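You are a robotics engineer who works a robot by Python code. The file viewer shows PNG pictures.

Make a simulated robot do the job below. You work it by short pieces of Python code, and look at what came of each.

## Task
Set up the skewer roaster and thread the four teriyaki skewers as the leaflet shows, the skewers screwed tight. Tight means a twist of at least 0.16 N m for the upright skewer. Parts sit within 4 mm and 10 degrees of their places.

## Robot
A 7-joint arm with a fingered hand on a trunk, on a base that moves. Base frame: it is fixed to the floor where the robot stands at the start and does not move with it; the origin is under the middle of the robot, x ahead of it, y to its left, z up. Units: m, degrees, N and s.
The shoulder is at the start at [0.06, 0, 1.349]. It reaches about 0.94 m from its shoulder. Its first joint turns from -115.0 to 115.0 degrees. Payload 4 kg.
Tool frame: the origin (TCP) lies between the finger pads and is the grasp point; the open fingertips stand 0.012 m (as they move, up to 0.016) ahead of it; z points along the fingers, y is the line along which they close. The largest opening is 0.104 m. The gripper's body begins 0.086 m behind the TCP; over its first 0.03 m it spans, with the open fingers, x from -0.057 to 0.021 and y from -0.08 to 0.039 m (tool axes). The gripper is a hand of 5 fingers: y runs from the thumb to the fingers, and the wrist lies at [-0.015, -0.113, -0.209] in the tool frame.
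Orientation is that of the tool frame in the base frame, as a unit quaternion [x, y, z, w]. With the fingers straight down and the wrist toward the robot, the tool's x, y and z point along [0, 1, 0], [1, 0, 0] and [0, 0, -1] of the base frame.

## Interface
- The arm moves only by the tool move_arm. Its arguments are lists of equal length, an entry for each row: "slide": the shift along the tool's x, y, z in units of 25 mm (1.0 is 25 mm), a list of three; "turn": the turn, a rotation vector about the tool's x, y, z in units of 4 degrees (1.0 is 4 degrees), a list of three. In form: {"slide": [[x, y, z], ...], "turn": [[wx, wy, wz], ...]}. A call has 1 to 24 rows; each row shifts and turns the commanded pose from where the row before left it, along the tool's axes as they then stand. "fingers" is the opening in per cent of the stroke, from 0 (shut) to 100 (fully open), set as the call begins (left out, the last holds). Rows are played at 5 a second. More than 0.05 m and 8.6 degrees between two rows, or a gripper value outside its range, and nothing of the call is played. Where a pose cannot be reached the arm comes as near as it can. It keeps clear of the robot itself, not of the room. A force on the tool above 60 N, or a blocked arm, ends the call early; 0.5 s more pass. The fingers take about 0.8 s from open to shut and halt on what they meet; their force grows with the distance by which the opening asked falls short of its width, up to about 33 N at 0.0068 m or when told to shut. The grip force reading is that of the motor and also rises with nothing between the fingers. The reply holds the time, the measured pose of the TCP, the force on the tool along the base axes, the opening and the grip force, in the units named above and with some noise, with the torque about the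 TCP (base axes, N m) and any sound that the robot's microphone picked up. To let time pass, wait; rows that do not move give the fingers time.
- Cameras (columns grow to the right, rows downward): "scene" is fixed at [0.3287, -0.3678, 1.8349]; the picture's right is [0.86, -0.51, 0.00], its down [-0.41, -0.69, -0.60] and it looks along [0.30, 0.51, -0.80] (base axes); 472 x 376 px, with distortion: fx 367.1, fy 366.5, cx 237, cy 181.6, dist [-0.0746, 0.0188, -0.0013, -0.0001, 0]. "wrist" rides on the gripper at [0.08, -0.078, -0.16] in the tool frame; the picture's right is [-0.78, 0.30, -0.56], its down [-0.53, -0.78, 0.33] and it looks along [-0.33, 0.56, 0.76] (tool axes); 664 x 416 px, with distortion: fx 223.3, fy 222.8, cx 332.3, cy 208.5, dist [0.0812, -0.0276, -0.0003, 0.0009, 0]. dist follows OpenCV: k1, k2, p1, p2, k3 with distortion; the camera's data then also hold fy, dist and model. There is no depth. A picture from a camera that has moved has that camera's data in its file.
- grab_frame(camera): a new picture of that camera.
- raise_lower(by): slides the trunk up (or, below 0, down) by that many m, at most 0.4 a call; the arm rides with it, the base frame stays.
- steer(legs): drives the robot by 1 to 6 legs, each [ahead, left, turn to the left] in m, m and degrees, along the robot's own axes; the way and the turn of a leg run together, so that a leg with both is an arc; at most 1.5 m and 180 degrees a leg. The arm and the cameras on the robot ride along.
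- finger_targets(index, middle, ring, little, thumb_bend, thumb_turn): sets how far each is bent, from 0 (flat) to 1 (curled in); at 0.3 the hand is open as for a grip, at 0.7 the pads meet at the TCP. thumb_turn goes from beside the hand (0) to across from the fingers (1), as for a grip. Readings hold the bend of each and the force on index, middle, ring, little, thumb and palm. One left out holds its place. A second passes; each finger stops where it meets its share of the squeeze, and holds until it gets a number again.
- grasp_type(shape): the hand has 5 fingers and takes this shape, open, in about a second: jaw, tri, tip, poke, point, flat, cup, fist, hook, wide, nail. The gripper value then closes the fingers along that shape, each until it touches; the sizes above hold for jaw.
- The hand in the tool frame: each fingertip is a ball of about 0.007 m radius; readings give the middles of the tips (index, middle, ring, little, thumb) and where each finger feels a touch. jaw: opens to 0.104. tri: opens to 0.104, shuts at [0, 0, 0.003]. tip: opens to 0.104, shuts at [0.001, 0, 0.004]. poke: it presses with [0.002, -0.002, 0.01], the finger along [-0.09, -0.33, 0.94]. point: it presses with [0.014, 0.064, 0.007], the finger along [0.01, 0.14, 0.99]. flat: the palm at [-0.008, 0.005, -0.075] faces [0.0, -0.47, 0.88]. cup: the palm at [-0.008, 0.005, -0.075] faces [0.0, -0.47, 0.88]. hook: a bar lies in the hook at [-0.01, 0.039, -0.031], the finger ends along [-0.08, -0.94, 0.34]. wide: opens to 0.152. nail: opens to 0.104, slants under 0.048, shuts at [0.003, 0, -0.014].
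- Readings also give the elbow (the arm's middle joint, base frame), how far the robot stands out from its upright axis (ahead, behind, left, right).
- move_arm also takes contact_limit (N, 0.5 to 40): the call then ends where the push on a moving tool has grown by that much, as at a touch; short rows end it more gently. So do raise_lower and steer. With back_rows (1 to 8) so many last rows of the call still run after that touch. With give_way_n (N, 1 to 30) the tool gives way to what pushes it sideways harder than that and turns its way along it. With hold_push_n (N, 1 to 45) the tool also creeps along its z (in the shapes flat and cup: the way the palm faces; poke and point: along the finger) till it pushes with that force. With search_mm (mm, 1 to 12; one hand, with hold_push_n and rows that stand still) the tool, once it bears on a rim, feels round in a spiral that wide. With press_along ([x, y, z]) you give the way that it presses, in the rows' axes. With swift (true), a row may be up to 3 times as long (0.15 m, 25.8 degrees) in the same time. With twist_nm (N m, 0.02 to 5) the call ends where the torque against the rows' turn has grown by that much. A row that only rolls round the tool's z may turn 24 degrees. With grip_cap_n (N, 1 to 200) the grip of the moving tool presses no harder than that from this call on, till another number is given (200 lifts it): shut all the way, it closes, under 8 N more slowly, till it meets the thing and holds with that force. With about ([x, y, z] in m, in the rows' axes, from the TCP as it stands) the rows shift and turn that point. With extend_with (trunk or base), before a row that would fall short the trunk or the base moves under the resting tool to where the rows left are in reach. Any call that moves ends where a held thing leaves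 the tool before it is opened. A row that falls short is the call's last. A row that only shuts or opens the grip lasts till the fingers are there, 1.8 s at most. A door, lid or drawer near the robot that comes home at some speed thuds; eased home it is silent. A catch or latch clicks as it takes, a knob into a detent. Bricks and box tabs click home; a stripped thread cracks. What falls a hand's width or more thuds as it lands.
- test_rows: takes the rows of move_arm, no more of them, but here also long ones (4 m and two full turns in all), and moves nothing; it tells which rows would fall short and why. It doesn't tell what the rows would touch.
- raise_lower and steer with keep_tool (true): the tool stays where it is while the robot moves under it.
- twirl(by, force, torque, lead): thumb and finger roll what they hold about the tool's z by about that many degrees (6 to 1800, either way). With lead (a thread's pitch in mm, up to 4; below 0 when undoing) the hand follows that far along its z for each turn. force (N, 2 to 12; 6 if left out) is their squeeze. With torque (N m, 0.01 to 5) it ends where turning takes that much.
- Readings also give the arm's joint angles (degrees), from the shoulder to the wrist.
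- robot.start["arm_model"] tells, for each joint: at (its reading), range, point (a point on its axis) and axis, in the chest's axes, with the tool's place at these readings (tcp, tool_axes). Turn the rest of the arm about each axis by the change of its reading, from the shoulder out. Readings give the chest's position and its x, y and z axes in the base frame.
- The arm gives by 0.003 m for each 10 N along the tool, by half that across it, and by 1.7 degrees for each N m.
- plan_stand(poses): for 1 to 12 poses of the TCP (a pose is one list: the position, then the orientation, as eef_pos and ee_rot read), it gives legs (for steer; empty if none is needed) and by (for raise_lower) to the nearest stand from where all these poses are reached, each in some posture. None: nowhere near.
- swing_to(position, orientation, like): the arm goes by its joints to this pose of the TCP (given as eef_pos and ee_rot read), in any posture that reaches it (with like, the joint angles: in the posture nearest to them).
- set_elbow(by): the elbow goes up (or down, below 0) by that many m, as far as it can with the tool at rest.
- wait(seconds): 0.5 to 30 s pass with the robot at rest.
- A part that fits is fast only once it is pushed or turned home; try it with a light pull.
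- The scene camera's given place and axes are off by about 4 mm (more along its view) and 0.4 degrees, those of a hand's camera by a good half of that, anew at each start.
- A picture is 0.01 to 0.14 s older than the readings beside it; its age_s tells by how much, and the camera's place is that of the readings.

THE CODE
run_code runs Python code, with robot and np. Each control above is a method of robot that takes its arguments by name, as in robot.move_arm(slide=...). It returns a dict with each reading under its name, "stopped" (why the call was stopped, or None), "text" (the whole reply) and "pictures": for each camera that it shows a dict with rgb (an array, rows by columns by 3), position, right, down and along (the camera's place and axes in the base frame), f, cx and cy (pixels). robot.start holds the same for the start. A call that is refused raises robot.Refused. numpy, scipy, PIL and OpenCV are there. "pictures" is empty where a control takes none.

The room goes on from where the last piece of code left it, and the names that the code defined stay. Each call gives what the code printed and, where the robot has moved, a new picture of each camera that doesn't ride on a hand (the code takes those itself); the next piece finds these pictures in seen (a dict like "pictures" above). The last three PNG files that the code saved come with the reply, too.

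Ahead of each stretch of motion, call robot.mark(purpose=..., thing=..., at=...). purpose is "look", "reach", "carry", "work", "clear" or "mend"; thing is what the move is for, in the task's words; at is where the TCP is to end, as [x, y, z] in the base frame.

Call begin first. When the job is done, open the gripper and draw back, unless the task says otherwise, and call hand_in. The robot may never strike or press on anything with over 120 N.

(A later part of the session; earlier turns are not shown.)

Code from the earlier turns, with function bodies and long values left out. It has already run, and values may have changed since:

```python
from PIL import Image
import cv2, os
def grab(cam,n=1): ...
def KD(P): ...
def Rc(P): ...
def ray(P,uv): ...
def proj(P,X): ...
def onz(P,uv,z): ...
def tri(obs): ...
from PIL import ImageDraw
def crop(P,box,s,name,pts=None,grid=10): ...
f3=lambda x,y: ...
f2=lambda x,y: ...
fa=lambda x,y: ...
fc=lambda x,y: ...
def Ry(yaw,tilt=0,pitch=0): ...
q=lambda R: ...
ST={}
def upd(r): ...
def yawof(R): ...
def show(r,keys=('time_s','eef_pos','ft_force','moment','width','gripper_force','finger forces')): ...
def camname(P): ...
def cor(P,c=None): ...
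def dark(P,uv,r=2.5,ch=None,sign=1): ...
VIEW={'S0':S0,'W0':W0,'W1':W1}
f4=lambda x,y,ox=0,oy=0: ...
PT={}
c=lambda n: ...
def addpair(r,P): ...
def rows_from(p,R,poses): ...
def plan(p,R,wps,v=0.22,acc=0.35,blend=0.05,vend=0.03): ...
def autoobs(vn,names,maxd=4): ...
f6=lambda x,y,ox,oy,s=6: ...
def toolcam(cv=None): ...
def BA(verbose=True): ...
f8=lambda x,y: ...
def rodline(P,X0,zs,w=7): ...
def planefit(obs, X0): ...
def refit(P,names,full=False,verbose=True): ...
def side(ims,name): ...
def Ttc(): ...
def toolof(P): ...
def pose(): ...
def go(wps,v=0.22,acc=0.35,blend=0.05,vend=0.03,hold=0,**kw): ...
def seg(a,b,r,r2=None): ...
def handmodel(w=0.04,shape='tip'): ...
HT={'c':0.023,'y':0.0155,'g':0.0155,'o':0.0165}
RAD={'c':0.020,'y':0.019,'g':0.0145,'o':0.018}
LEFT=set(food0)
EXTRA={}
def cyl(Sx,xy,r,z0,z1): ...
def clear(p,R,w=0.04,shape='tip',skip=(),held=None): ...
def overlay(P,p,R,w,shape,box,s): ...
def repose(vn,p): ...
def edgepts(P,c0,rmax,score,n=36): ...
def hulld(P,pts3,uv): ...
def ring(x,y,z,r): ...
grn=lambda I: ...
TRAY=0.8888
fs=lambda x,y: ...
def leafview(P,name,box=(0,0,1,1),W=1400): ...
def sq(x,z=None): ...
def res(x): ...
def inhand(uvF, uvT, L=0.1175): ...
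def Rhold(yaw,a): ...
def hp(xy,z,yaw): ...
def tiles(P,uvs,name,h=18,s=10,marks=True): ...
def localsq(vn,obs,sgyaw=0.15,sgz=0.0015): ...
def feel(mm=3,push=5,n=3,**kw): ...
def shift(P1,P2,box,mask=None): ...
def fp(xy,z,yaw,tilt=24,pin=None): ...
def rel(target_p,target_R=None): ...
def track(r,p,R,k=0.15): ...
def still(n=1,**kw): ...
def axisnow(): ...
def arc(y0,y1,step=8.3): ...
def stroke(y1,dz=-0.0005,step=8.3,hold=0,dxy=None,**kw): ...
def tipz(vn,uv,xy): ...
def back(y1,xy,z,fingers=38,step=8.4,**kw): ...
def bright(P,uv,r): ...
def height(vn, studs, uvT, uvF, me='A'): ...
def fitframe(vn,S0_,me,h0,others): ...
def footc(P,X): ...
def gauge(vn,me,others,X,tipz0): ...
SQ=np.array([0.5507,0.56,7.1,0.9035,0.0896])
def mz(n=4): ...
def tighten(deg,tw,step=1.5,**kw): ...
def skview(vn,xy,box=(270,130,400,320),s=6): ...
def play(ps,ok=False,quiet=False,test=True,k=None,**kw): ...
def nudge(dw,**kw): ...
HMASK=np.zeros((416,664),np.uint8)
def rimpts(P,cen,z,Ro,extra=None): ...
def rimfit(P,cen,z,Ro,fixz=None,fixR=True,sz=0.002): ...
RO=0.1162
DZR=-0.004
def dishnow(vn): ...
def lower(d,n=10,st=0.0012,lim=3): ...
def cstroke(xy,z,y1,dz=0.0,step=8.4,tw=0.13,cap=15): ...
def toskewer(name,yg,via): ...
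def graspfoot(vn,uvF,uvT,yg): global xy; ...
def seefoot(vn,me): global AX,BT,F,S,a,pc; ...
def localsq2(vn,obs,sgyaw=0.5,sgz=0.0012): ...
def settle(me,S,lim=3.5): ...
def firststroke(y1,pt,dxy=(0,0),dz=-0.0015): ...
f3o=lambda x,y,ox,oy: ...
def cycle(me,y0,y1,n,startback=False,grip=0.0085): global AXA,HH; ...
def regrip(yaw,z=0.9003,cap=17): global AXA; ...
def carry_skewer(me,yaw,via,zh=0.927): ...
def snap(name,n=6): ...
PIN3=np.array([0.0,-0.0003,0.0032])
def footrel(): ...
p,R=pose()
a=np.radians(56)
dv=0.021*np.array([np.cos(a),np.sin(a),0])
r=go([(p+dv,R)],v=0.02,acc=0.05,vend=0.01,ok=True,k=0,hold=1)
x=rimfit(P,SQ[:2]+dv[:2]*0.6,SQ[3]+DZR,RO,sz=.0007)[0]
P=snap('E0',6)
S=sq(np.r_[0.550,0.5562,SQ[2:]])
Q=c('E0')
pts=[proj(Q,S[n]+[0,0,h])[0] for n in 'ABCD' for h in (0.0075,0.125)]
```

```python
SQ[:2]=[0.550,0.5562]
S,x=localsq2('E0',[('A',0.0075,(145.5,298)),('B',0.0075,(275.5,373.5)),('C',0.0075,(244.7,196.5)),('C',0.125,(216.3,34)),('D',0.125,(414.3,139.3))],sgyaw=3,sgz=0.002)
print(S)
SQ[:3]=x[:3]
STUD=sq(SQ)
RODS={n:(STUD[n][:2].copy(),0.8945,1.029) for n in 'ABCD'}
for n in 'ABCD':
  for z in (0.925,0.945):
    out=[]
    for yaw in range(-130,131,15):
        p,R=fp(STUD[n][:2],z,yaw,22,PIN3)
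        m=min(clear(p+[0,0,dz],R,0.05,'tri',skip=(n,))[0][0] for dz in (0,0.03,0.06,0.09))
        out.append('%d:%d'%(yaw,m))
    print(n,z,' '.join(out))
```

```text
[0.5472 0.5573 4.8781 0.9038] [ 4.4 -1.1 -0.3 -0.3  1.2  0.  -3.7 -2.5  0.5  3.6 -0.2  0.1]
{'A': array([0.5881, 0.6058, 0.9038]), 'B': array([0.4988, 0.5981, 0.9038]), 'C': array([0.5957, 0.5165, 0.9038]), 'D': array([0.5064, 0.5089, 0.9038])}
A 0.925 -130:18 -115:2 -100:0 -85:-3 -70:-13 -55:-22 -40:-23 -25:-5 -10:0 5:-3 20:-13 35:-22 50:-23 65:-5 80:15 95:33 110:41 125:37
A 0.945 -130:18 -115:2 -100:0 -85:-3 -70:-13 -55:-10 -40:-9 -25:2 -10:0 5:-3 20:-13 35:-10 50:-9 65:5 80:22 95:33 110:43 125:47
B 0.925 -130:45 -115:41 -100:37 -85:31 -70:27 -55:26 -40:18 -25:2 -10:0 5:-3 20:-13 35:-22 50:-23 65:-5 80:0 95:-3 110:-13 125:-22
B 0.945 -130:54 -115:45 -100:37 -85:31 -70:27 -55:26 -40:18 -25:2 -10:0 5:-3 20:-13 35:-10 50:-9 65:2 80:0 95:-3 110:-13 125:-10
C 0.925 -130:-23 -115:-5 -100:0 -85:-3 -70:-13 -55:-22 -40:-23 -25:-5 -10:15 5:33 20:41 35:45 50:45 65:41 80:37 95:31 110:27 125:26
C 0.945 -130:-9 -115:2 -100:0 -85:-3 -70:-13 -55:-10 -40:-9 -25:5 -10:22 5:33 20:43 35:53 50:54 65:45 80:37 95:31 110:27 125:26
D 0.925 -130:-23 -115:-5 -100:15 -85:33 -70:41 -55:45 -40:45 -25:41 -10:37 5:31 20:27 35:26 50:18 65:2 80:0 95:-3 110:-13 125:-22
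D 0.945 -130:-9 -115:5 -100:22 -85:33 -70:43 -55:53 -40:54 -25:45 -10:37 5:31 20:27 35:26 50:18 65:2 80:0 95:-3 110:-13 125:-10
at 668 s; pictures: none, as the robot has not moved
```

```python
print(list(VIEW.keys()))
def bestviews(n,k=3):
    out=[]
    for vn,P in VIEW.items():
        if P['rgb'].shape[1]!=664: continue
        X=PT[n];d=X-np.array(P['position']);zc=d@np.array(P['along'])
        if zc<0.05 or zc/np.linalg.norm(d)<0.5: continue
        u=proj(cor(P),X)[0]
        if not(20<u[0]<644 and 20<u[1]<396) or HMASK[int(u[1]),int(u[0])]: continue
        out.append((np.linalg.norm(d)/(-d[2]/np.linalg.norm(d)),vn,round(np.linalg.norm(d),2),round(float(np.degrees(np.arccos(-d[2]/np.linalg.norm(d)))))))
    return sorted(out)[:k]
def topview(P,X,half=0.035,px=280,z=None):
    """picture of the plane at height z, seen from above: up is +x, left is +y"""
    Q=cor(P);s=np.linspace(half,-half,px);XX,YY=np.meshgrid(X[0]+s,X[1]+s,indexing='ij')
    U=proj(Q,np.c_[XX.ravel(),YY.ravel(),np.full(XX.size,X[2] if z is None else z)]).reshape(px,px,2).astype(np.float32)
    return Image.fromarray(cv2.remap(P['rgb'],U[...,0],U[...,1],cv2.INTER_CUBIC))
names=['c1','c2','c3','c4','c5','c6','c7','c8','y1','y2']
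im=Image.new('RGB',(5*280,4*280))
for i,n in enumerate(names):
    b=bestviews(n);print(n,[x[1:] for x in b])
    for j in range(2):
        t=topview(VIEW[b[j][1]],PT[n]);ImageDraw.Draw(t).text((4,4),n+' '+b[j][1],fill=(0,0,255))
        im.paste(t,((i%5)*280,((i//5)*2+j)*280))
im.save('a.png')
```

```text
['S0', 'W0', 'W1', 'W3', 'W4', 'S1', 'W5', 'W6', 'W7', 'W8', 'W9', 'W10', 'W11', 'W12', 'W13', 'W14', 'W15', 'W16', 'W17', 'W18', 'W19', 'W20', 'W21', 'W22', 'W23', 'W24', 'W25', 'S4', 'W26', 'W27', 'W28', 'W29', 'W30', 'W31', 'W32', 'W33', 'W34', 'W35', 'W36', 'Wx', 'Wy', 'W40', 'W41', 'W42', 'W43', 'W44', 'W45', 'W46', 'W50', 'W51', 'W52', 'W53', 'W54', 'W55', 'W56', 'W57', 'W58', 'Wz', 'W70', 'W70b', 'W70c', 'W71', 'W72', 'W73', 'W80', 'W81', 'W82', 'W83', 'W84', 'W85', 'W86', 'W87', 'W88', 'W100', 'W100b', 'W100c', 'W101', 'W102', 'W103', 'W104', 'W105', 'W106', 'W110', 'W111', 'W112', 'W113', 'W114', 'W115', 'W116', 'W117', 'W118', 'dd0', 'E0']
c1 [('W3', np.float64(0.45), 49), ('W4', np.float64(0.42), 54), ('W5', np.float64(0.42), 54)]
c2 [('W6', np.float64(0.24), 18), ('W8', np.float64(0.24), 18), ('W7', np.float64(0.24), 18)]
c3 [('W7', np.float64(0.26), 26), ('W8', np.float64(0.26), 26), ('W9', np.float64(0.26), 26)]
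c4 [('W100c', np.float64(0.23), 43), ('W100b', np.float64(0.23), 43), ('W100', np.float64(0.26), 38)]
c5 [('W100b', np.float64(0.17), 5), ('W100c', np.float64(0.17), 6), ('W100', np.float64(0.2), 4)]
c6 [('W70b', np.float64(0.21), 36), ('W70c', np.float64(0.21), 36), ('W70', np.float64(0.23), 33)]
c7 [('W100b', np.float64(0.2), 33), ('W100', np.float64(0.23), 28), ('W40', np.float64(0.38), 60)]
c8 [('W1', np.float64(0.42), 31), ('W0', np.float64(0.45), 37), ('W40', np.float64(0.38), 60)]
y1 [('W3', np.float64(0.48), 51), ('W1', np.float64(0.54), 47), ('W5', np.float64(0.45), 56)]
y2 [('W42', np.float64(0.24), 43), ('W41', np.float64(0.24), 44), ('W40', np.float64(0.26), 40)]
at 668 s; pictures: a.png
```

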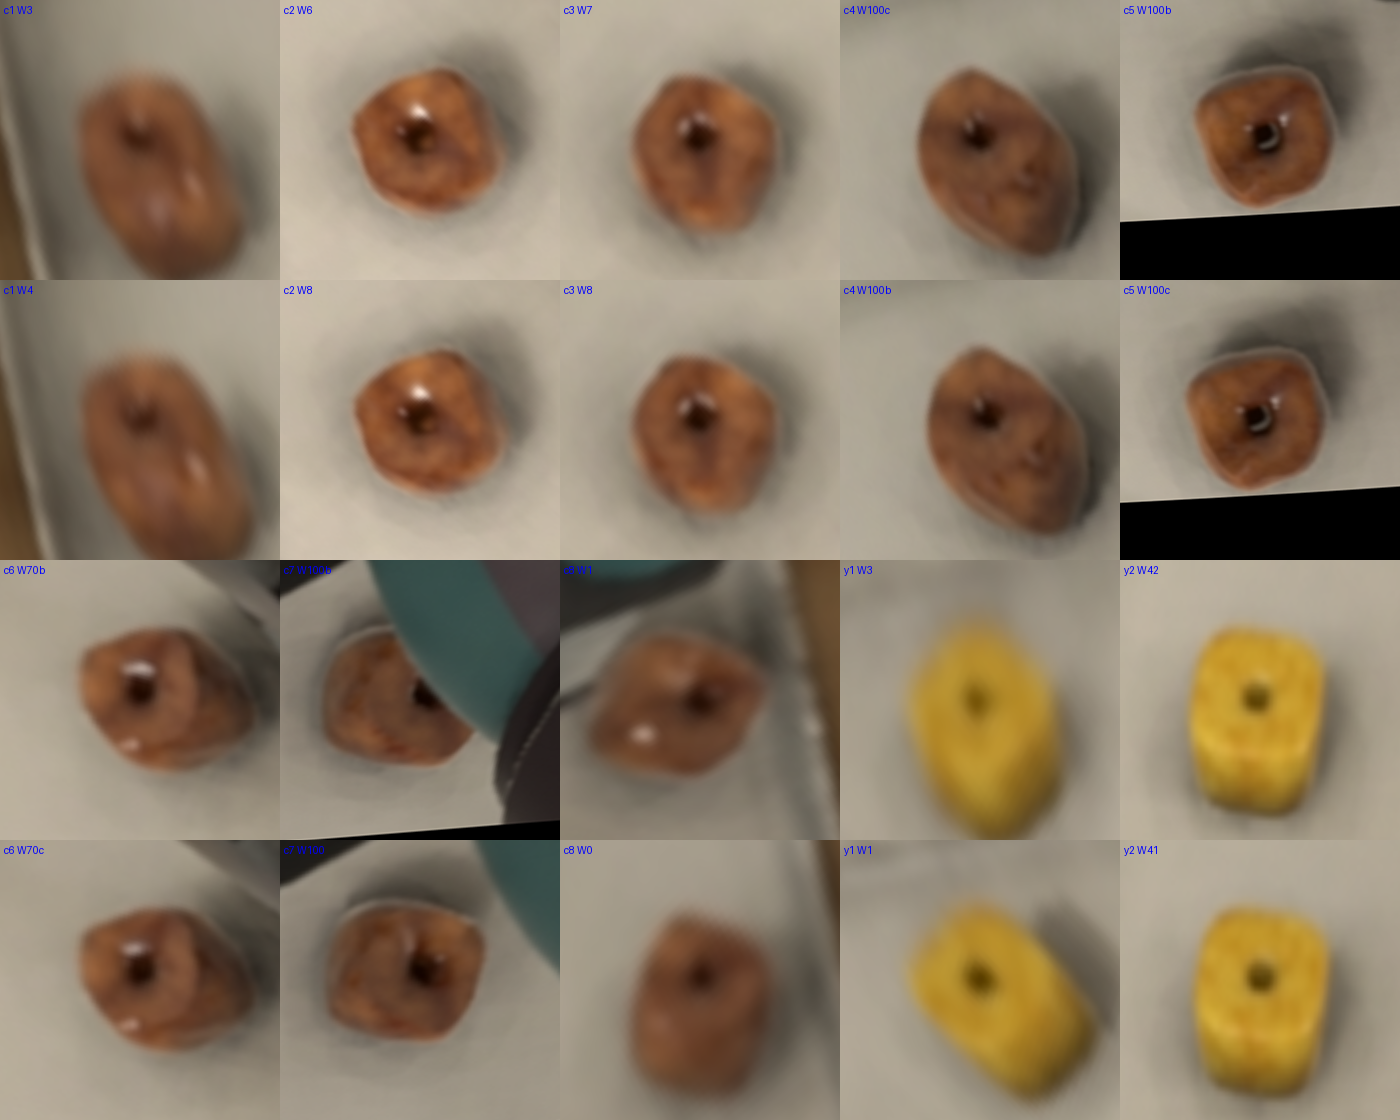

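```python
YAWF={'c1':10,'c2':24,'c3':-25,'c4':-40,'c5':15,'c6':20,'c7':-12,'c8':-25,'y1':40,'y2':-3}
def reach(pR):
    p,R=pose();ps=plan(p,R,[(p+[0,0,0.17],None),(pR[0]+[0,0,0.14],pR[1]),(pR[0],None)],v=0.6,acc=5,vend=0.3)
    if len(ps)>24: ps=ps[::-1][::int(np.ceil(len(ps)/24))][::-1]
    sl,tu=rows_from(p,R,ps);t=robot.test_rows(slide=sl,turn=tu)['text'].split('\n')[0];return 'ok' if 'every row is in reach' in t else t[:230]
for n,ys in [('c2',(-66,24)),('c3',(-25,65)),('c6',(-70,20)),('c5',(-75,15)),('c7',(-12,)),('c1',(10,-80))]:
    for y in ys:
        pR=fp(PT[n][:2],TRAY+0.013,y,22,PIN3);print(n,y,clear(*pR,0.058,'tri',skip=(n,)),reach(pR))
for n,y in [('A',95),('A',80),('B',-85),('C',5),('D',-85),('D',5)]:
    pR=fp(STUD[n][:2],0.924,y,22,PIN3);print(n,y,clear(*pR,0.05,'tri',skip=(n,)),reach(pR))
```

```text
c2 -66 [(25, 'c3'), (96, 'g1'), (133, 'y2'), (145, 'g3')] ok
c2 24 [(8, 'c3'), (55, 'g1'), (108, 'y2'), (111, 'g3')] ok
c3 -25 [(13, 'c2'), (47, 'y2'), (51, 'g3'), (69, 'g1')] ok
c3 65 [(26, 'g1'), (39, 'g3'), (54, 'c2'), (69, 'y2')] ok
c6 -70 [(31, 'o1'), (36, 'o2'), (61, 'y2'), (85, 'c5')] ok
c6 20 [(23, 'o1'), (48, 'c5'), (52, 'y2'), (57, 'o2')] ok
c5 -75 [(25, 'c7'), (42, 'o1'), (47, 'c6'), (56, 'g4')] ok
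c5 15 [(16, 'c7'), (48, 'plate'), (54, 'g4'), (60, 'c6')] ok
c7 -12 [(20, 'plate'), (46, 'o1'), (61, 'wallR'), (63, 'c5')] ok
c1 10 [(18, 'y1'), (61, 'wallB'), (62, 'leaflet'), (74, 'g2')] ok
c1 -80 [(-16, 'leaflet'), (38, 'y1'), (74, 'g2'), (76, 'wallB')] ok
A 95 [(33, 'C'), (38, 'Cf'), (46, 'leaflet'), (69, 'Bf')] ok
A 80 [(15, 'C'), (38, 'Cf'), (43, 'leaflet'), (67, 'Bf')] ok
B -85 [(31, 'D'), (34, 'Df'), (69, 'Af'), (78, 'A')] ok
C 5 [(33, 'D'), (38, 'Df'), (69, 'Af'), (72, 'leaflet')] ok
D -85 [(33, 'B'), (38, 'Bf'), (69, 'Cf'), (78, 'C')] ok
D 5 [(31, 'C'), (34, 'Cf'), (69, 'Bf'), (78, 'B')] ok
at 668 s; pictures: scene
```

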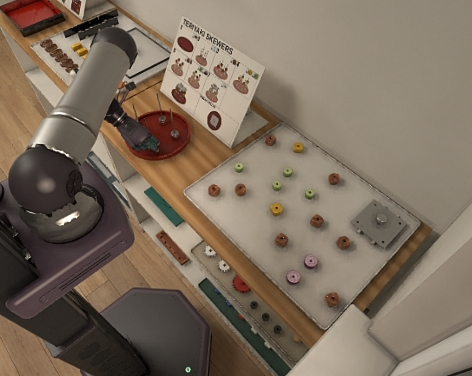

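```python
def pathclear(ps,w,skip=(),held=None,shape='tri'):
    out=[(clear(p,R,w,shape,skip,held)[0],i) for i,(p,R) in enumerate(ps)];return min(out)
p,R=pose()
xh=R[:,0]*[1,1,0];xh/=np.linalg.norm(xh)
print('D in tool',R.T@(np.r_[STUD['D'][:2],p[2]-0.003]-p))
p1=np.r_[STUD['D'][:2],p[2]+0.02]-R@PIN3*[1,1,0]+0.001*-xh
HOV=0.045
ph,Rh=fp(PT['c2'][:2],TRAY+0.013+HOV,-66,22,PIN3)
ps=[(p,R)]*2+plan(p,R,[(p1,R,0.01),(np.r_[p1[:2],1.075],R,0.03),(np.r_[ph[:2]+[-0.01,0.06],1.06],Rh,0.08),(ph,Rh)],v=0.2,acc=0.3)
print(len(ps),pathclear(ps[6:],0.057),[clear(q,Q_,0.057,'tri')[0] for q,Q_ in ps[:10]])
play(ps,test='only')
```

```text
D in tool [-0.0078  0.0023  0.0001]
18 ((27, 'D'), 0) [(1, 'D'), (1, 'D'), (6, 'D'), (11, 'D'), (16, 'D'), (26, 'D'), (27, 'D'), (36, 'D'), (36, 'D'), (58, 'D')]
18 every row is in reach
at 668 s; pictures: scene
```

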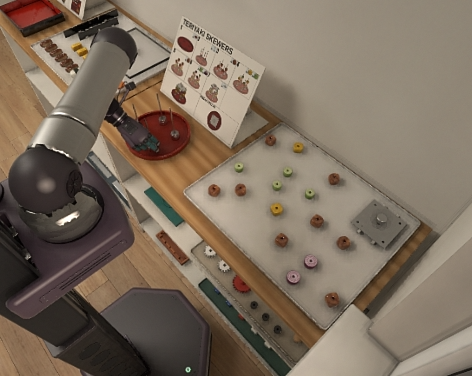

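```python
robot.mark(purpose='reach',thing='chicken piece (first layer)',at=list(map(float,ph)))
r=play(ps,fingers=55,grip_cap_n=5,ok=True)
print(r['fingertips'])
P=snap('F1',6);Image.fromarray(P['rgb']).resize((1328,832),Image.BICUBIC).save('a.png')
u=proj(c('F1'),PT['c2'])[0];print(u)
side([tiles(P,[u],None,h=30,s=8)[0],topview(P,PT['c2'],px=480)],'b.png')
```

```text
at [0.5992, 0.2332, 0.9495] err [-1.1 -1.3 -0.3] rot [ 0.04  0.1  -0.13] F [-0.1, -0.6, -0.2] w 0.0567 ff [0.0, 0.0, 0.1, 0.1, 0.0, 0.0]  
[[0.0096, 0.0354, 0.0045], [-0.0081, 0.0358, 0.0042], [-0.0247, -0.0074, -0.0562], [-0.0364, -0.0081, -0.0615], [-0.0001, -0.0359, 0.0026]]
[315.3008 263.0203]
(285, 233)
at 674 s; pictures: scene, a.png, b.png
```

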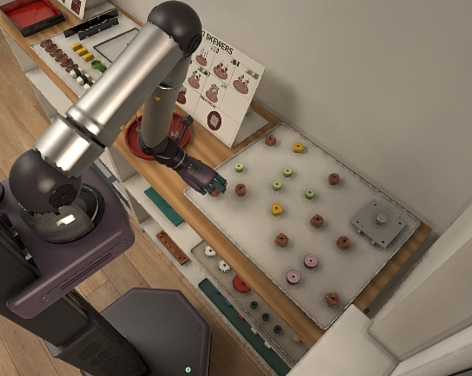

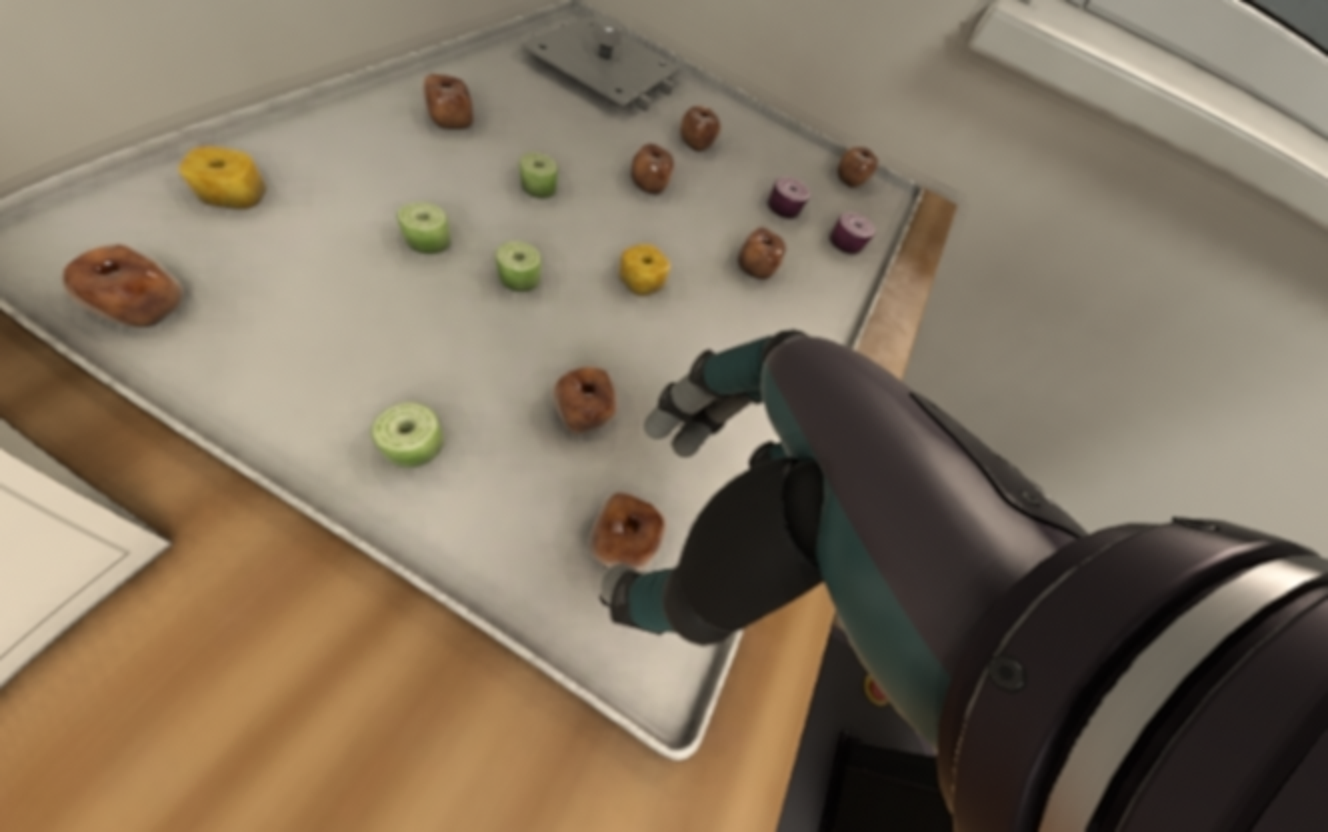

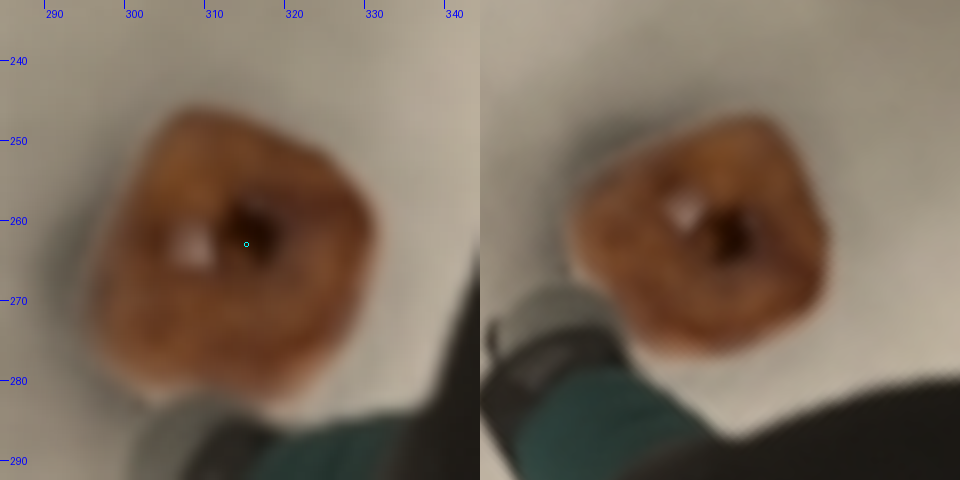

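```python
def hole(vn,X,rmm=5.0):
    Q=c(vn);u=proj(Q,X)[0];s=np.linalg.norm(proj(Q,X+Q['right']*0.001)[0]-u)
    u=dark(VIEW[vn],u,rmm*s,0);return u,onz(Q,u,X[2])
def descend(xy,z,R,pin,**kw):
    """move so that the pinch point, as the last reading has it, comes to (xy,z)"""
    p,Rc_=pose();tgt=np.r_[xy,z]-R@pin+0.5*(p-ST['p'])
    return go([(tgt,R)],v=0.08,acc=0.15,vend=0.015,**kw)
u,X=hole('F1',PT['c2']);print(u,X,PT['c2'])
xy=0.6*X[:2]+0.4*PT['c2'][:2]
r=descend(xy,TRAY+0.013,Rh,PIN3,fingers=48)
r=still(1,fingers=0,grip_cap_n=6,k=0);print(r['time_s'],r['fingertips'],r.get('touch'),r['gripper_force'])
P=snap('F2',6);crop(P,(280,190,390,300),8,'a.png')
```

```text
[316.3096 261.4962] [0.6016 0.2334 0.9096] [0.6012 0.2352 0.9096]
  at [0.6009, 0.2328, 0.9035] err [ 0.2 -0.8 -1.3] rot [ 0.04  0.1  -0.13] F [0.0, -0.3, 0.2] w 0.05 ff [0.1, 0.0, 0.1, 0.0, 0.1, 0.0]  
  at [0.6013, 0.233, 0.9035] err [ 0.6 -0.5 -1. ] rot [ 0.03  0.08 -0.1 ] F [0.27, -0.03, 0.34] w 0.0305 ff [2.4, 2.2, 0.0, 0.1, 4.4, 0.1]  
676.7 [[0.0092, 0.0205, 0.0045], [-0.0076, 0.0207, 0.0044], [-0.0251, -0.0075, -0.06], [-0.0358, -0.0079, -0.0654], [0.0003, -0.0257, 0.0029]] [[0.0068, 0.0157, 0.0032], [-0.0069, 0.0152, 0.0052], None, None, [-0.0005, -0.0206, 0.0029]] 3.9
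at 677 s; pictures: scene, a.png
```

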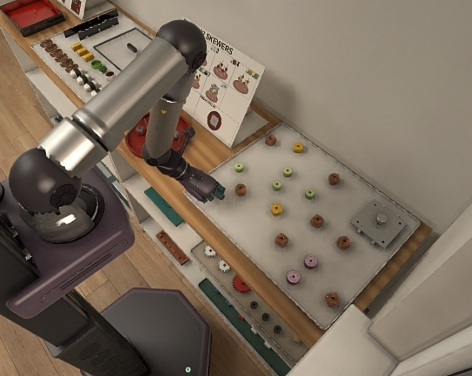

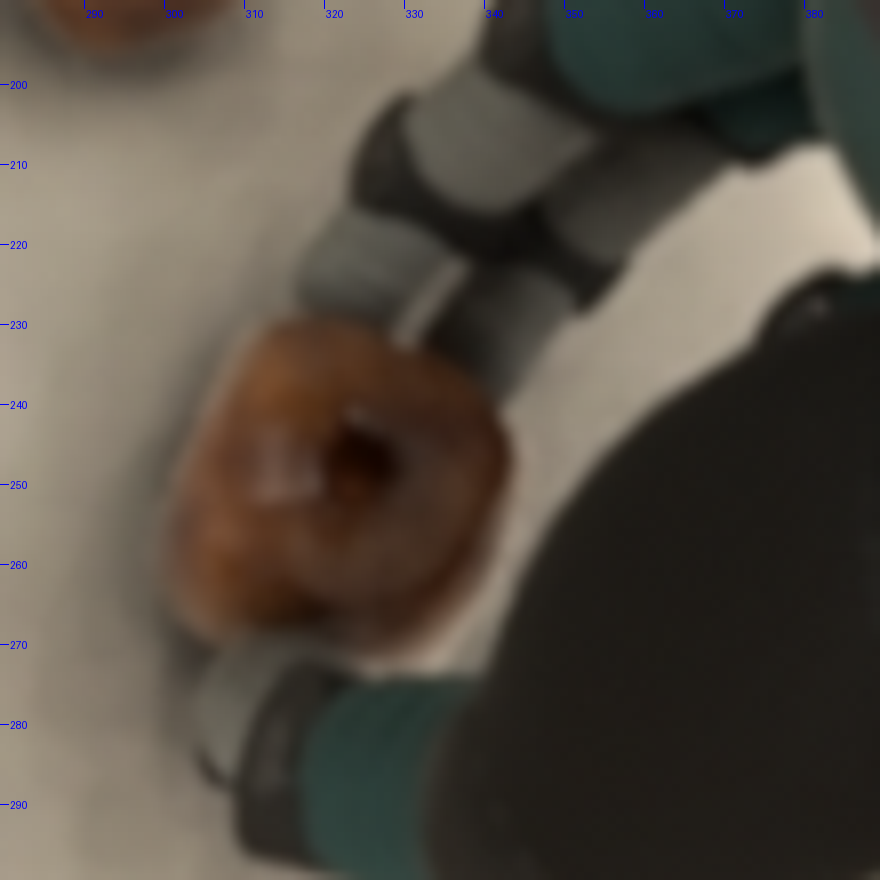

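```python
def inhand(vn,n):
    P=VIEW[vn];p,R=toolof(P);f=np.array(ST['r']['fingertips']);ym=((f[0,1]+f[1,1])/2+f[4,1])/2
    g=p+R@np.array([0,ym,0.0032]);u,X=hole(vn,np.r_[g[:2],PT[n][2]])
    top=R.T@(X-p);bot=R.T@(np.r_[X[:2],TRAY]-p);mid=R.T@(np.r_[X[:2],g[2]]-p)
    print('  hole px',u.round(1),'top',top,'at pinch height',mid,'finger mid y %.4f'%ym,'pinch above tray %.4f'%(g[2]-TRAY));return u,top,bot,mid,ym
u,top,bot,mid,ym=inhand('F2','c2')
HP=bot+[0,0.5*(ym-mid[1]),0];print(HP)
LEFT.discard('c2')
def heldm(HP,R,h=0.023,r=0.018):
    up=R.T@np.array([0,0,1.]);return np.array([[*(HP+up*h/2),r]])
DY=SQ[2]
RB=Ry(DY-90,22)
TIPZ=1.0285
def above(n,R,HP,dz): return np.r_[STUD[n][:2],TIPZ+dz]-R@HP
p,R=pose();pt=above('B',RB,HP,0.018)
ps=plan(p,R,[(np.r_[p[:2],0.99],R,0.05),(np.r_[p[:2]+0.45*(pt[:2]-p[:2]),pt[2]+0.015],None,0.08),(pt,RB)],v=0.2,acc=0.3)
print(len(ps),pt,[clear(q,Q_,0.032,'tri',held=heldm(HP,RB))[0] for q,Q_ in ps]);play(ps,test='only')
```

```text
hole px [325.5 246.5] top [ 0.0039 -0.0009 -0.005 ] at pinch height [ 0.0005 -0.0008  0.0034] finger mid y -0.0026 pinch above tray 0.0117
[-0.0038 -0.0017  0.0143]
15 [0.4971 0.5963 1.0612] [(32, 'c3'), (40, 'c3'), (64, 'c3'), (98, 'c3'), (129, 'c3'), (152, 'D'), (126, 'D'), (98, 'D'), (71, 'D'), (44, 'D'), (24, 'D'), (23, 'D'), (25, 'B'), (13, 'B'), (11, 'B')]
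15 every row is in reach
at 677 s; pictures: scene
```

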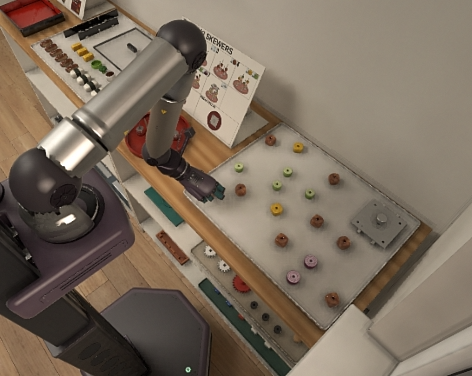

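```python
HP=np.array([-0.0033,-0.0021,0.0143])
robot.mark(purpose='carry',thing='chicken piece onto front-left skewer',at=list(map(float,pt)))
r=play(ps);print(r['fingertips'])
P=snap('F3',6)
Q=c('F3');U=[proj(Q,STUD[n]+[0,0,h])[0] for n in 'ABCD' for h in (0.0075,0.125)];print(np.round(U,1))
crop(P,(100,100,420,416),3,'a.png',U+[proj(Q,ST['p']+ST['R']@top)[0]],grid=20)
```

```text
at [0.4966, 0.5956, 1.0613] err [-0.5 -0.7  0.1] rot [-0.06 -0.04 -0.34] F [0.4, -0.8, 0.1] w 0.0305 ff [3.0, 3.0, 0.0, 0.1, 6.0, 0.1]  
[[0.0092, 0.0205, 0.0045], [-0.0088, 0.0201, 0.0043], [-0.0243, -0.0056, -0.0656], [-0.0366, -0.0046, -0.0713], [0.0007, -0.0247, 0.0027]]
[[241.4 265.6]
 [228.  228.9]
 [302.3 288.3]
 [316.4 262.3]
 [270.8 214. ]
 [270.4 165.5]
 [322.5 234. ]
 [341.2 193.7]]
at 680 s; pictures: scene, a.png
```

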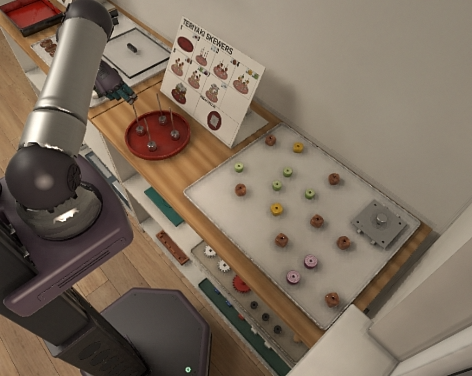

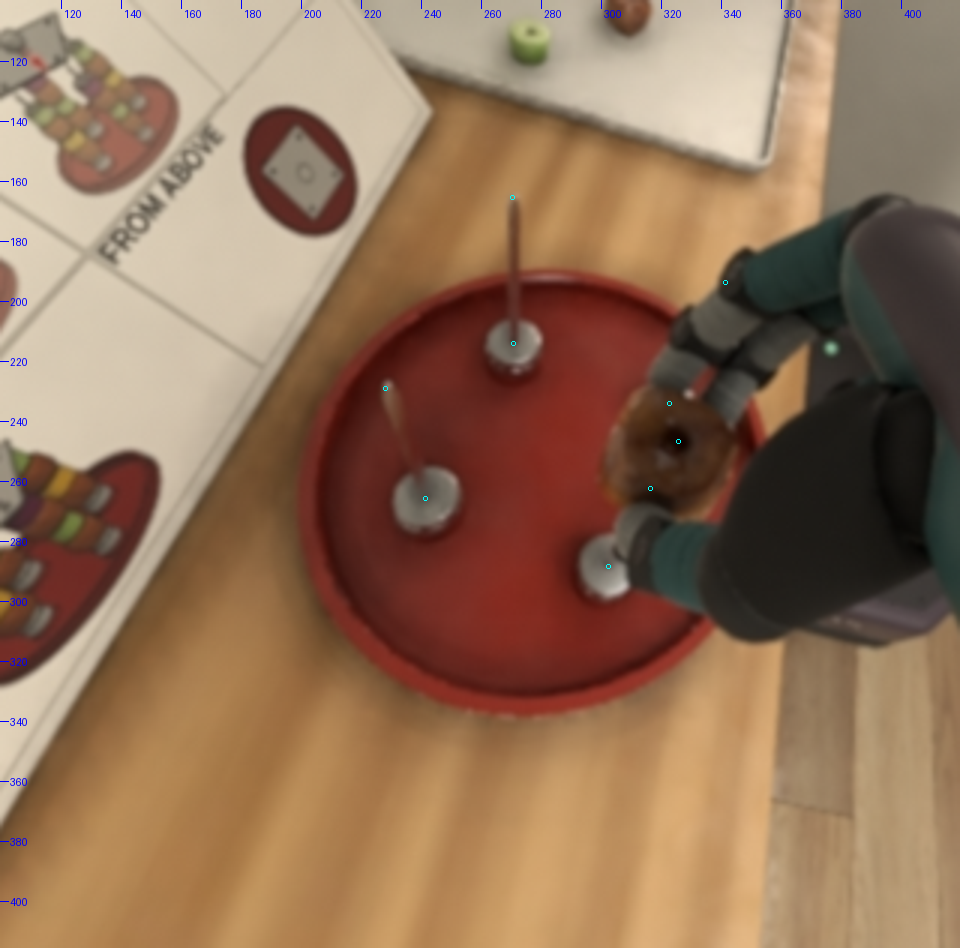

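```python
P=snap('F3',12)
Q=c('F3');U={(n,h):proj(Q,STUD[n]+[0,0,h])[0] for n in 'ABCD' for h in (0.0075,0.125)}
tiles(P,[U['A',.125],U['C',.125],U['A',.0075],U['C',.0075],U['B',.0075],(324,247)],'a.png',h=15,s=10)
print(U, rimfit(P,SQ[:2],SQ[3]+DZR,RO,sz=.001))
```

```text
(213, 214) (255, 150) (226, 251) (256, 199) (287, 273) (309, 232) {('A', 0.0075): array([241.3625, 265.5743]), ('A', 0.125): array([227.9855, 228.9018]), ('B', 0.0075): array([302.2598, 288.3068]), ('B', 0.125): array([316.3799, 262.336 ]), ('C', 0.0075): array([270.7555, 213.963 ]), ('C', 0.125): array([270.3528, 165.4566]), ('D', 0.0075): array([322.5347, 234.0185]), ('D', 0.125): array([341.1943, 193.6968])} (array([0.5482, 0.5555, 0.8962, 0.1162]), 57, 0.17189569624305456)
at 680 s; pictures: a.png
```

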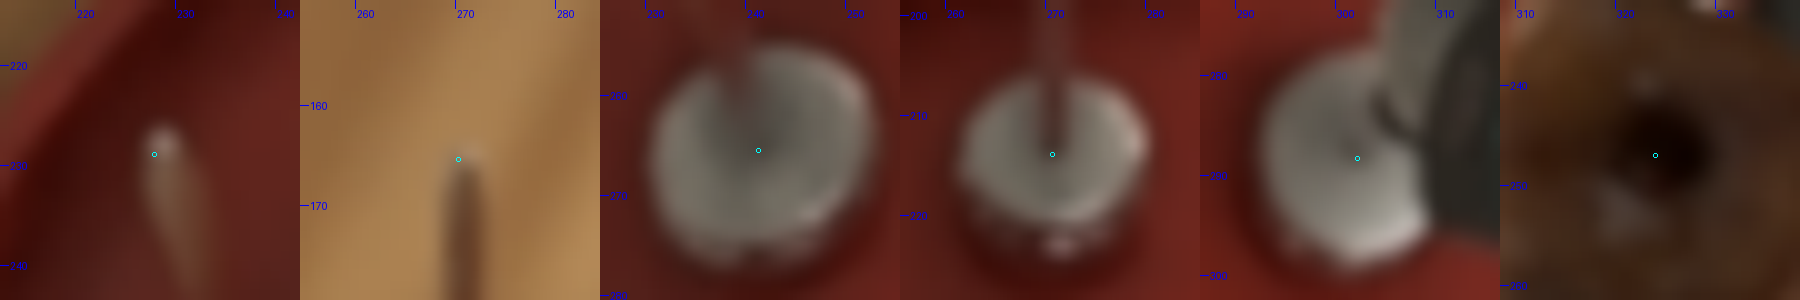

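```python
S,x=localsq2('F3',[('A',0.125,(228.8,228.0)),('C',0.125,(271.0,165.0)),('A',0.0075,(241.7,264.9)),('C',0.0075,(271.0,213.5)),('B',0.0075,(302.6,287.6))],sgyaw=1,sgz=0.0015)
print(S['B'])
def offs(S,n,vn,HP):
    p,R=toolof(VIEW[vn]);h=p+R@HP;d=S[n]+[0,0,0.125]-h;print('  tip minus hole',(d*1000).round(1));return d
d=offs(S,'B','F3',HP)
p,R=pose()
p1=p+[d[0],d[1],d[2]+0.008];p2=p+[d[0],d[1],d[2]-0.028]
ps=[(p+(p1-p)*t,R) for t in (0.5,1)]+[(p1+(p2-p1)*t,R) for t in np.linspace(0,1,9)[1:]]
r=play(ps,ok=True,contact_limit=2.5,k=0);print(r['fingertips'],r['moment'])
P=snap('F4',6);crop(P,(200,130,400,330),5,'a.png',grid=20)
```

```text
[0.5472 0.5563 4.8321 0.9034] [-0.2  0.1 -0.3 -0.1  0.4 -0.1  0.4  0.  -0.1  0.1 -0.  -0.1]
[0.4988 0.5971 0.9034]
  tip minus hole [  0.1  -0.7 -18.5]
  at [0.4984, 0.5956, 1.0177] err [1.6 0.5 2.9] rot [-0.02 -0.01 -0.1 ] F [-2.0, -1.8, -0.7] w 0.0304 ff [3.0, 4.0, 0.1, 0.0, 5.1, 0.0] stopped in row 10: the force on the tool changed by as much as was asked; the commanded pose now lies on the row's line, as far along as the tool got 
[[0.0085, 0.0204, 0.0049], [-0.0088, 0.0201, 0.0043], [-0.0243, -0.0056, -0.0656], [-0.0366, -0.0046, -0.0713], [0.0002, -0.0249, 0.0029]] [0.03, 0.01, -0.03]
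at 683 s; pictures: scene, a.png
```

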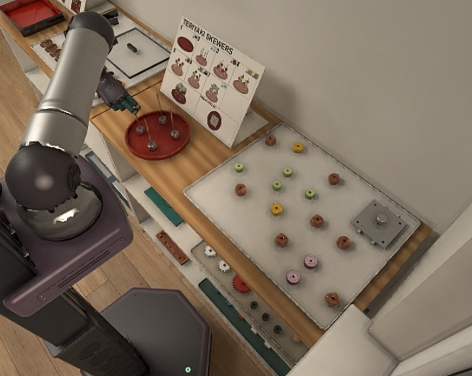

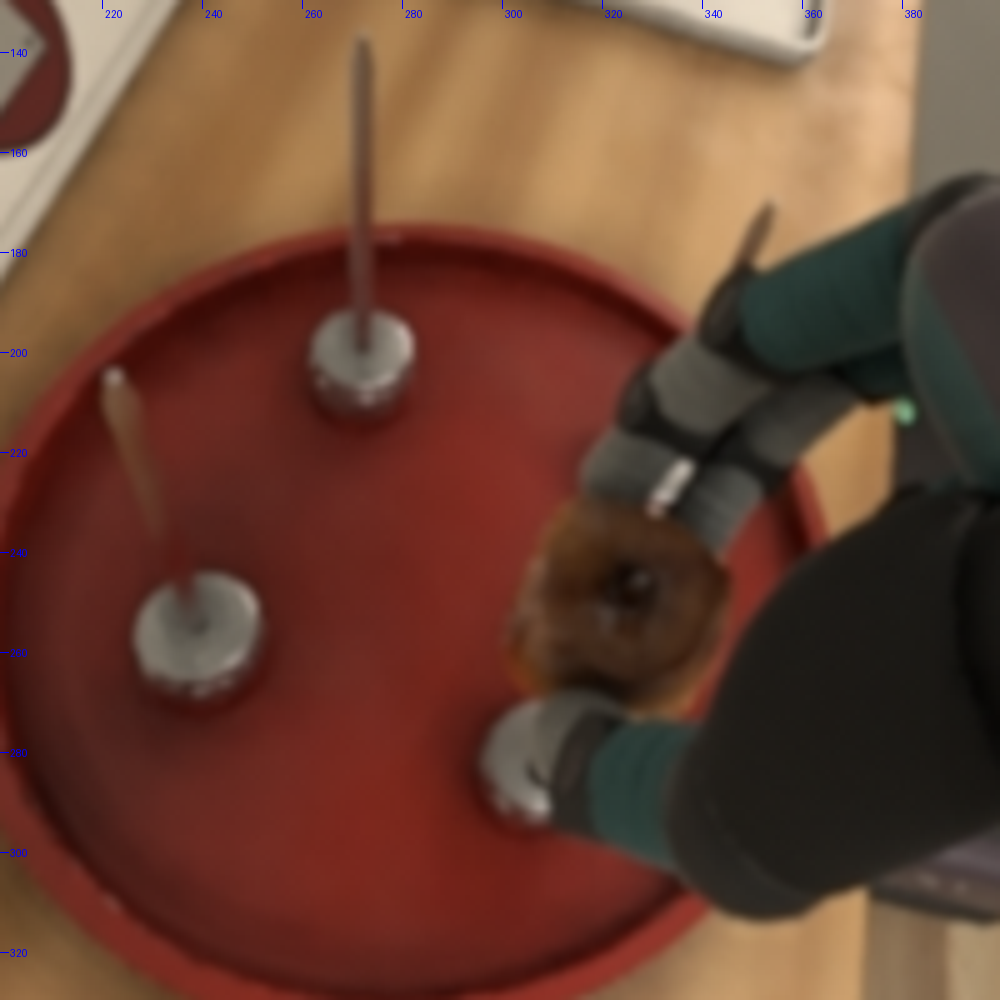

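```python
p,R=pose();print(p,ST['p'])
zf=0.911-(R@HP)[2]-0.001
p1=p+[-0.0015,-0.0011,-0.006];p2=np.r_[p1[:2],zf]
robot.mark(purpose='carry',thing='chicken piece down front-left skewer',at=list(map(float,p2)))
ps=[(p1,R)]+[(p1+(p2-p1)*t,R) for t in np.linspace(0,1,19)[1:]]
r=play(ps,ok=True,contact_limit=4.5,k=0);print(r['fingertips'],r['moment'])
P=snap('F5',6);crop(P,(140,50,440,350),3,'a.png',grid=20)
```

```text
[0.4984 0.5956 1.0177] [0.4984 0.5956 1.0177]
  at [0.4987, 0.5947, 0.9287] err [1.8 0.2 4.2] rot [ 0.12 -0.11  0.02] F [-0.6, 0.7, 0.3] w 0.0308 ff [2.9, 3.3, 0.0, 0.0, 5.7, 0.1] stopped in row 19: the force on the tool changed by as much as was asked; the commanded pose now lies on the row's line, as far along as the tool got 
[[0.0085, 0.0204, 0.0049], [-0.0092, 0.0202, 0.0039], [-0.0243, -0.0056, -0.0656], [-0.0366, -0.0046, -0.0713], [0.0003, -0.0248, 0.0027]] [0.02, -0.03, 0.02]
at 688 s; pictures: scene, a.png
```

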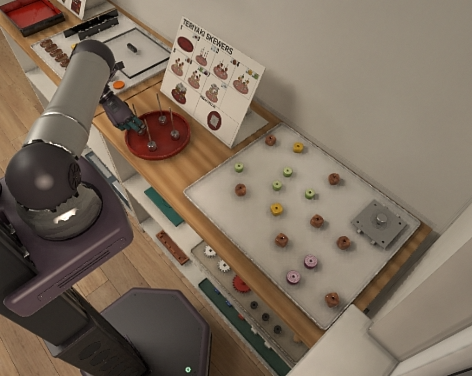

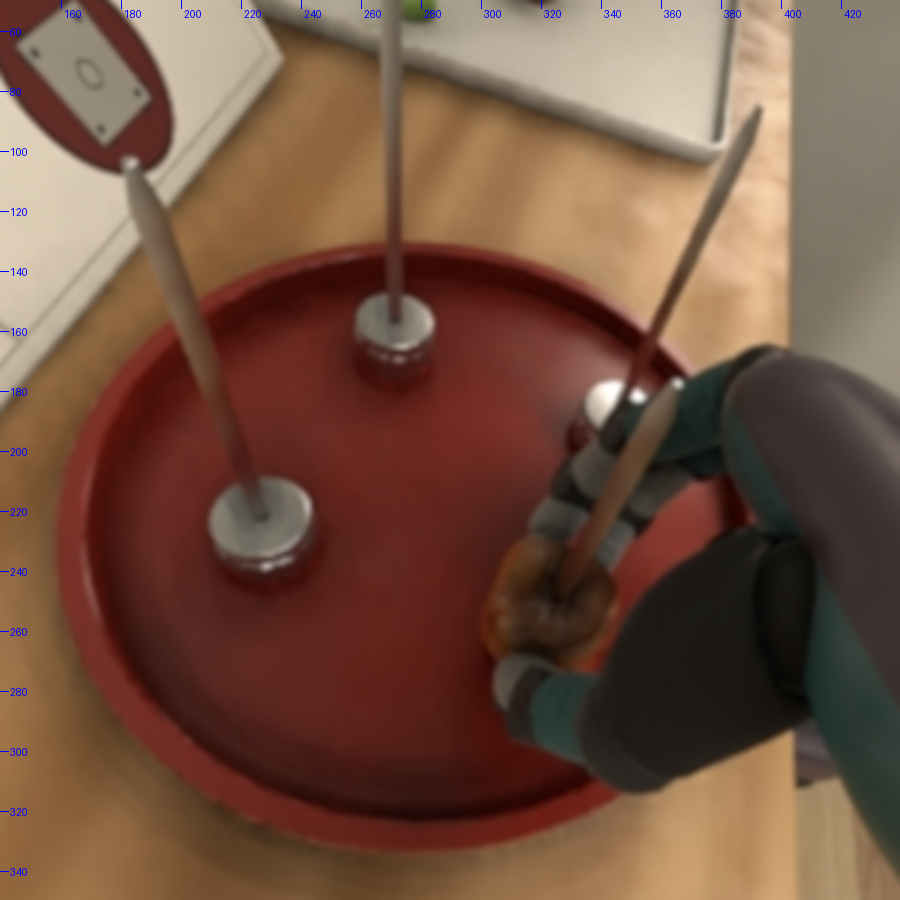

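```python
STACK={n:0.911 for n in 'ABCD'};STACK['B']+=0.023
EXTRA['foodB']=(STUD['B'][:2].copy(),0.02,0.911,STACK['B'])
CUR={}
NAME={'c':'chicken piece','y':'pineapple piece','g':'leek piece','o':'onion piece'}
SKN={'A':'back-left','B':'front-left','C':'back-right','D':'front-right'}
GZ={'c':0.013,'y':0.0095,'g':0.0095,'o':0.010}
def tohover(n,yaw,tilt,frm,fingers=55,dry=False,hov=0.045,via=None):
    p,R=pose();ph,Rh=fp(PT[n][:2],TRAY+GZ[n[0]]+hov,yaw,tilt,PIN3)
    u=ph[:2]-p[:2];L=np.linalg.norm(u);u/=L
    w=[(np.r_[p[:2],1.085],R,0.03),(np.r_[ph[:2]-u*0.06,1.055] if via is None else np.array(via),Rh,0.09),(ph,Rh)]
    for v in (0.2,0.22,0.24):
        ps=[(p,R)]*2+plan(p,R,w,v=v,acc=0.3)
        if len(ps)<=24: break
    cl=[clear(q,Q_,fingers*.00104,'tri',skip=(frm,'food'+frm) if q[2]<1.05 and np.linalg.norm(q[:2]-p[:2])<0.003 else ())[0] for q,Q_ in ps]
    print(len(ps),'clear',sorted(cl)[:3],'at grip',clear(*fp(PT[n][:2],TRAY+GZ[n[0]],yaw,tilt,PIN3),0.05,'tri',skip=(n,))[:2])
    if dry: return play(ps,test='only')
    assert min(cl)[0]>=8
    robot.mark(purpose='clear',thing=CUR.get('thing','chicken piece'),at=[float(p[0]),float(p[1]),1.06]) if False else None
    robot.mark(purpose='reach',thing=NAME[n[0]],at=list(map(float,ph)))
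    r=play(ps,fingers=fingers,ok=True)
    CUR.update(n=n,yaw=yaw,tilt=tilt,R=Rh)
    P=snap('H'+n,8);u=proj(c('H'+n),PT[n])[0]
    side([crop(P,(132,60,532,400),1,None,grid=0).resize((565,480)),tiles(P,[u],None,h=30,s=8)[0],topview(P,PT[n],px=480)],'a.png')
    print(hole('H'+n,PT[n]),PT[n])
tohover('c6',-70,22,'B')
```

```text
24 clear [(26, 'D'), (26, 'D'), (26, 'D')] at grip [(34, 'o1'), (36, 'o2')]
  at [0.6838, -0.0163, 0.9495] err [ 1.1 -0.  -0.3] rot [0.27 0.27 0.12] F [-0.2, 0.0, -1.6] w 0.0577 ff [0.0, 0.0, 0.0, 0.1, 0.0, 0.0]  
(288, 233) (array([315.9976, 261.5827]), array([ 0.6861, -0.0152,  0.9116])) [ 0.6837 -0.0156  0.9116]
at 695 s; pictures: scene, a.png
```

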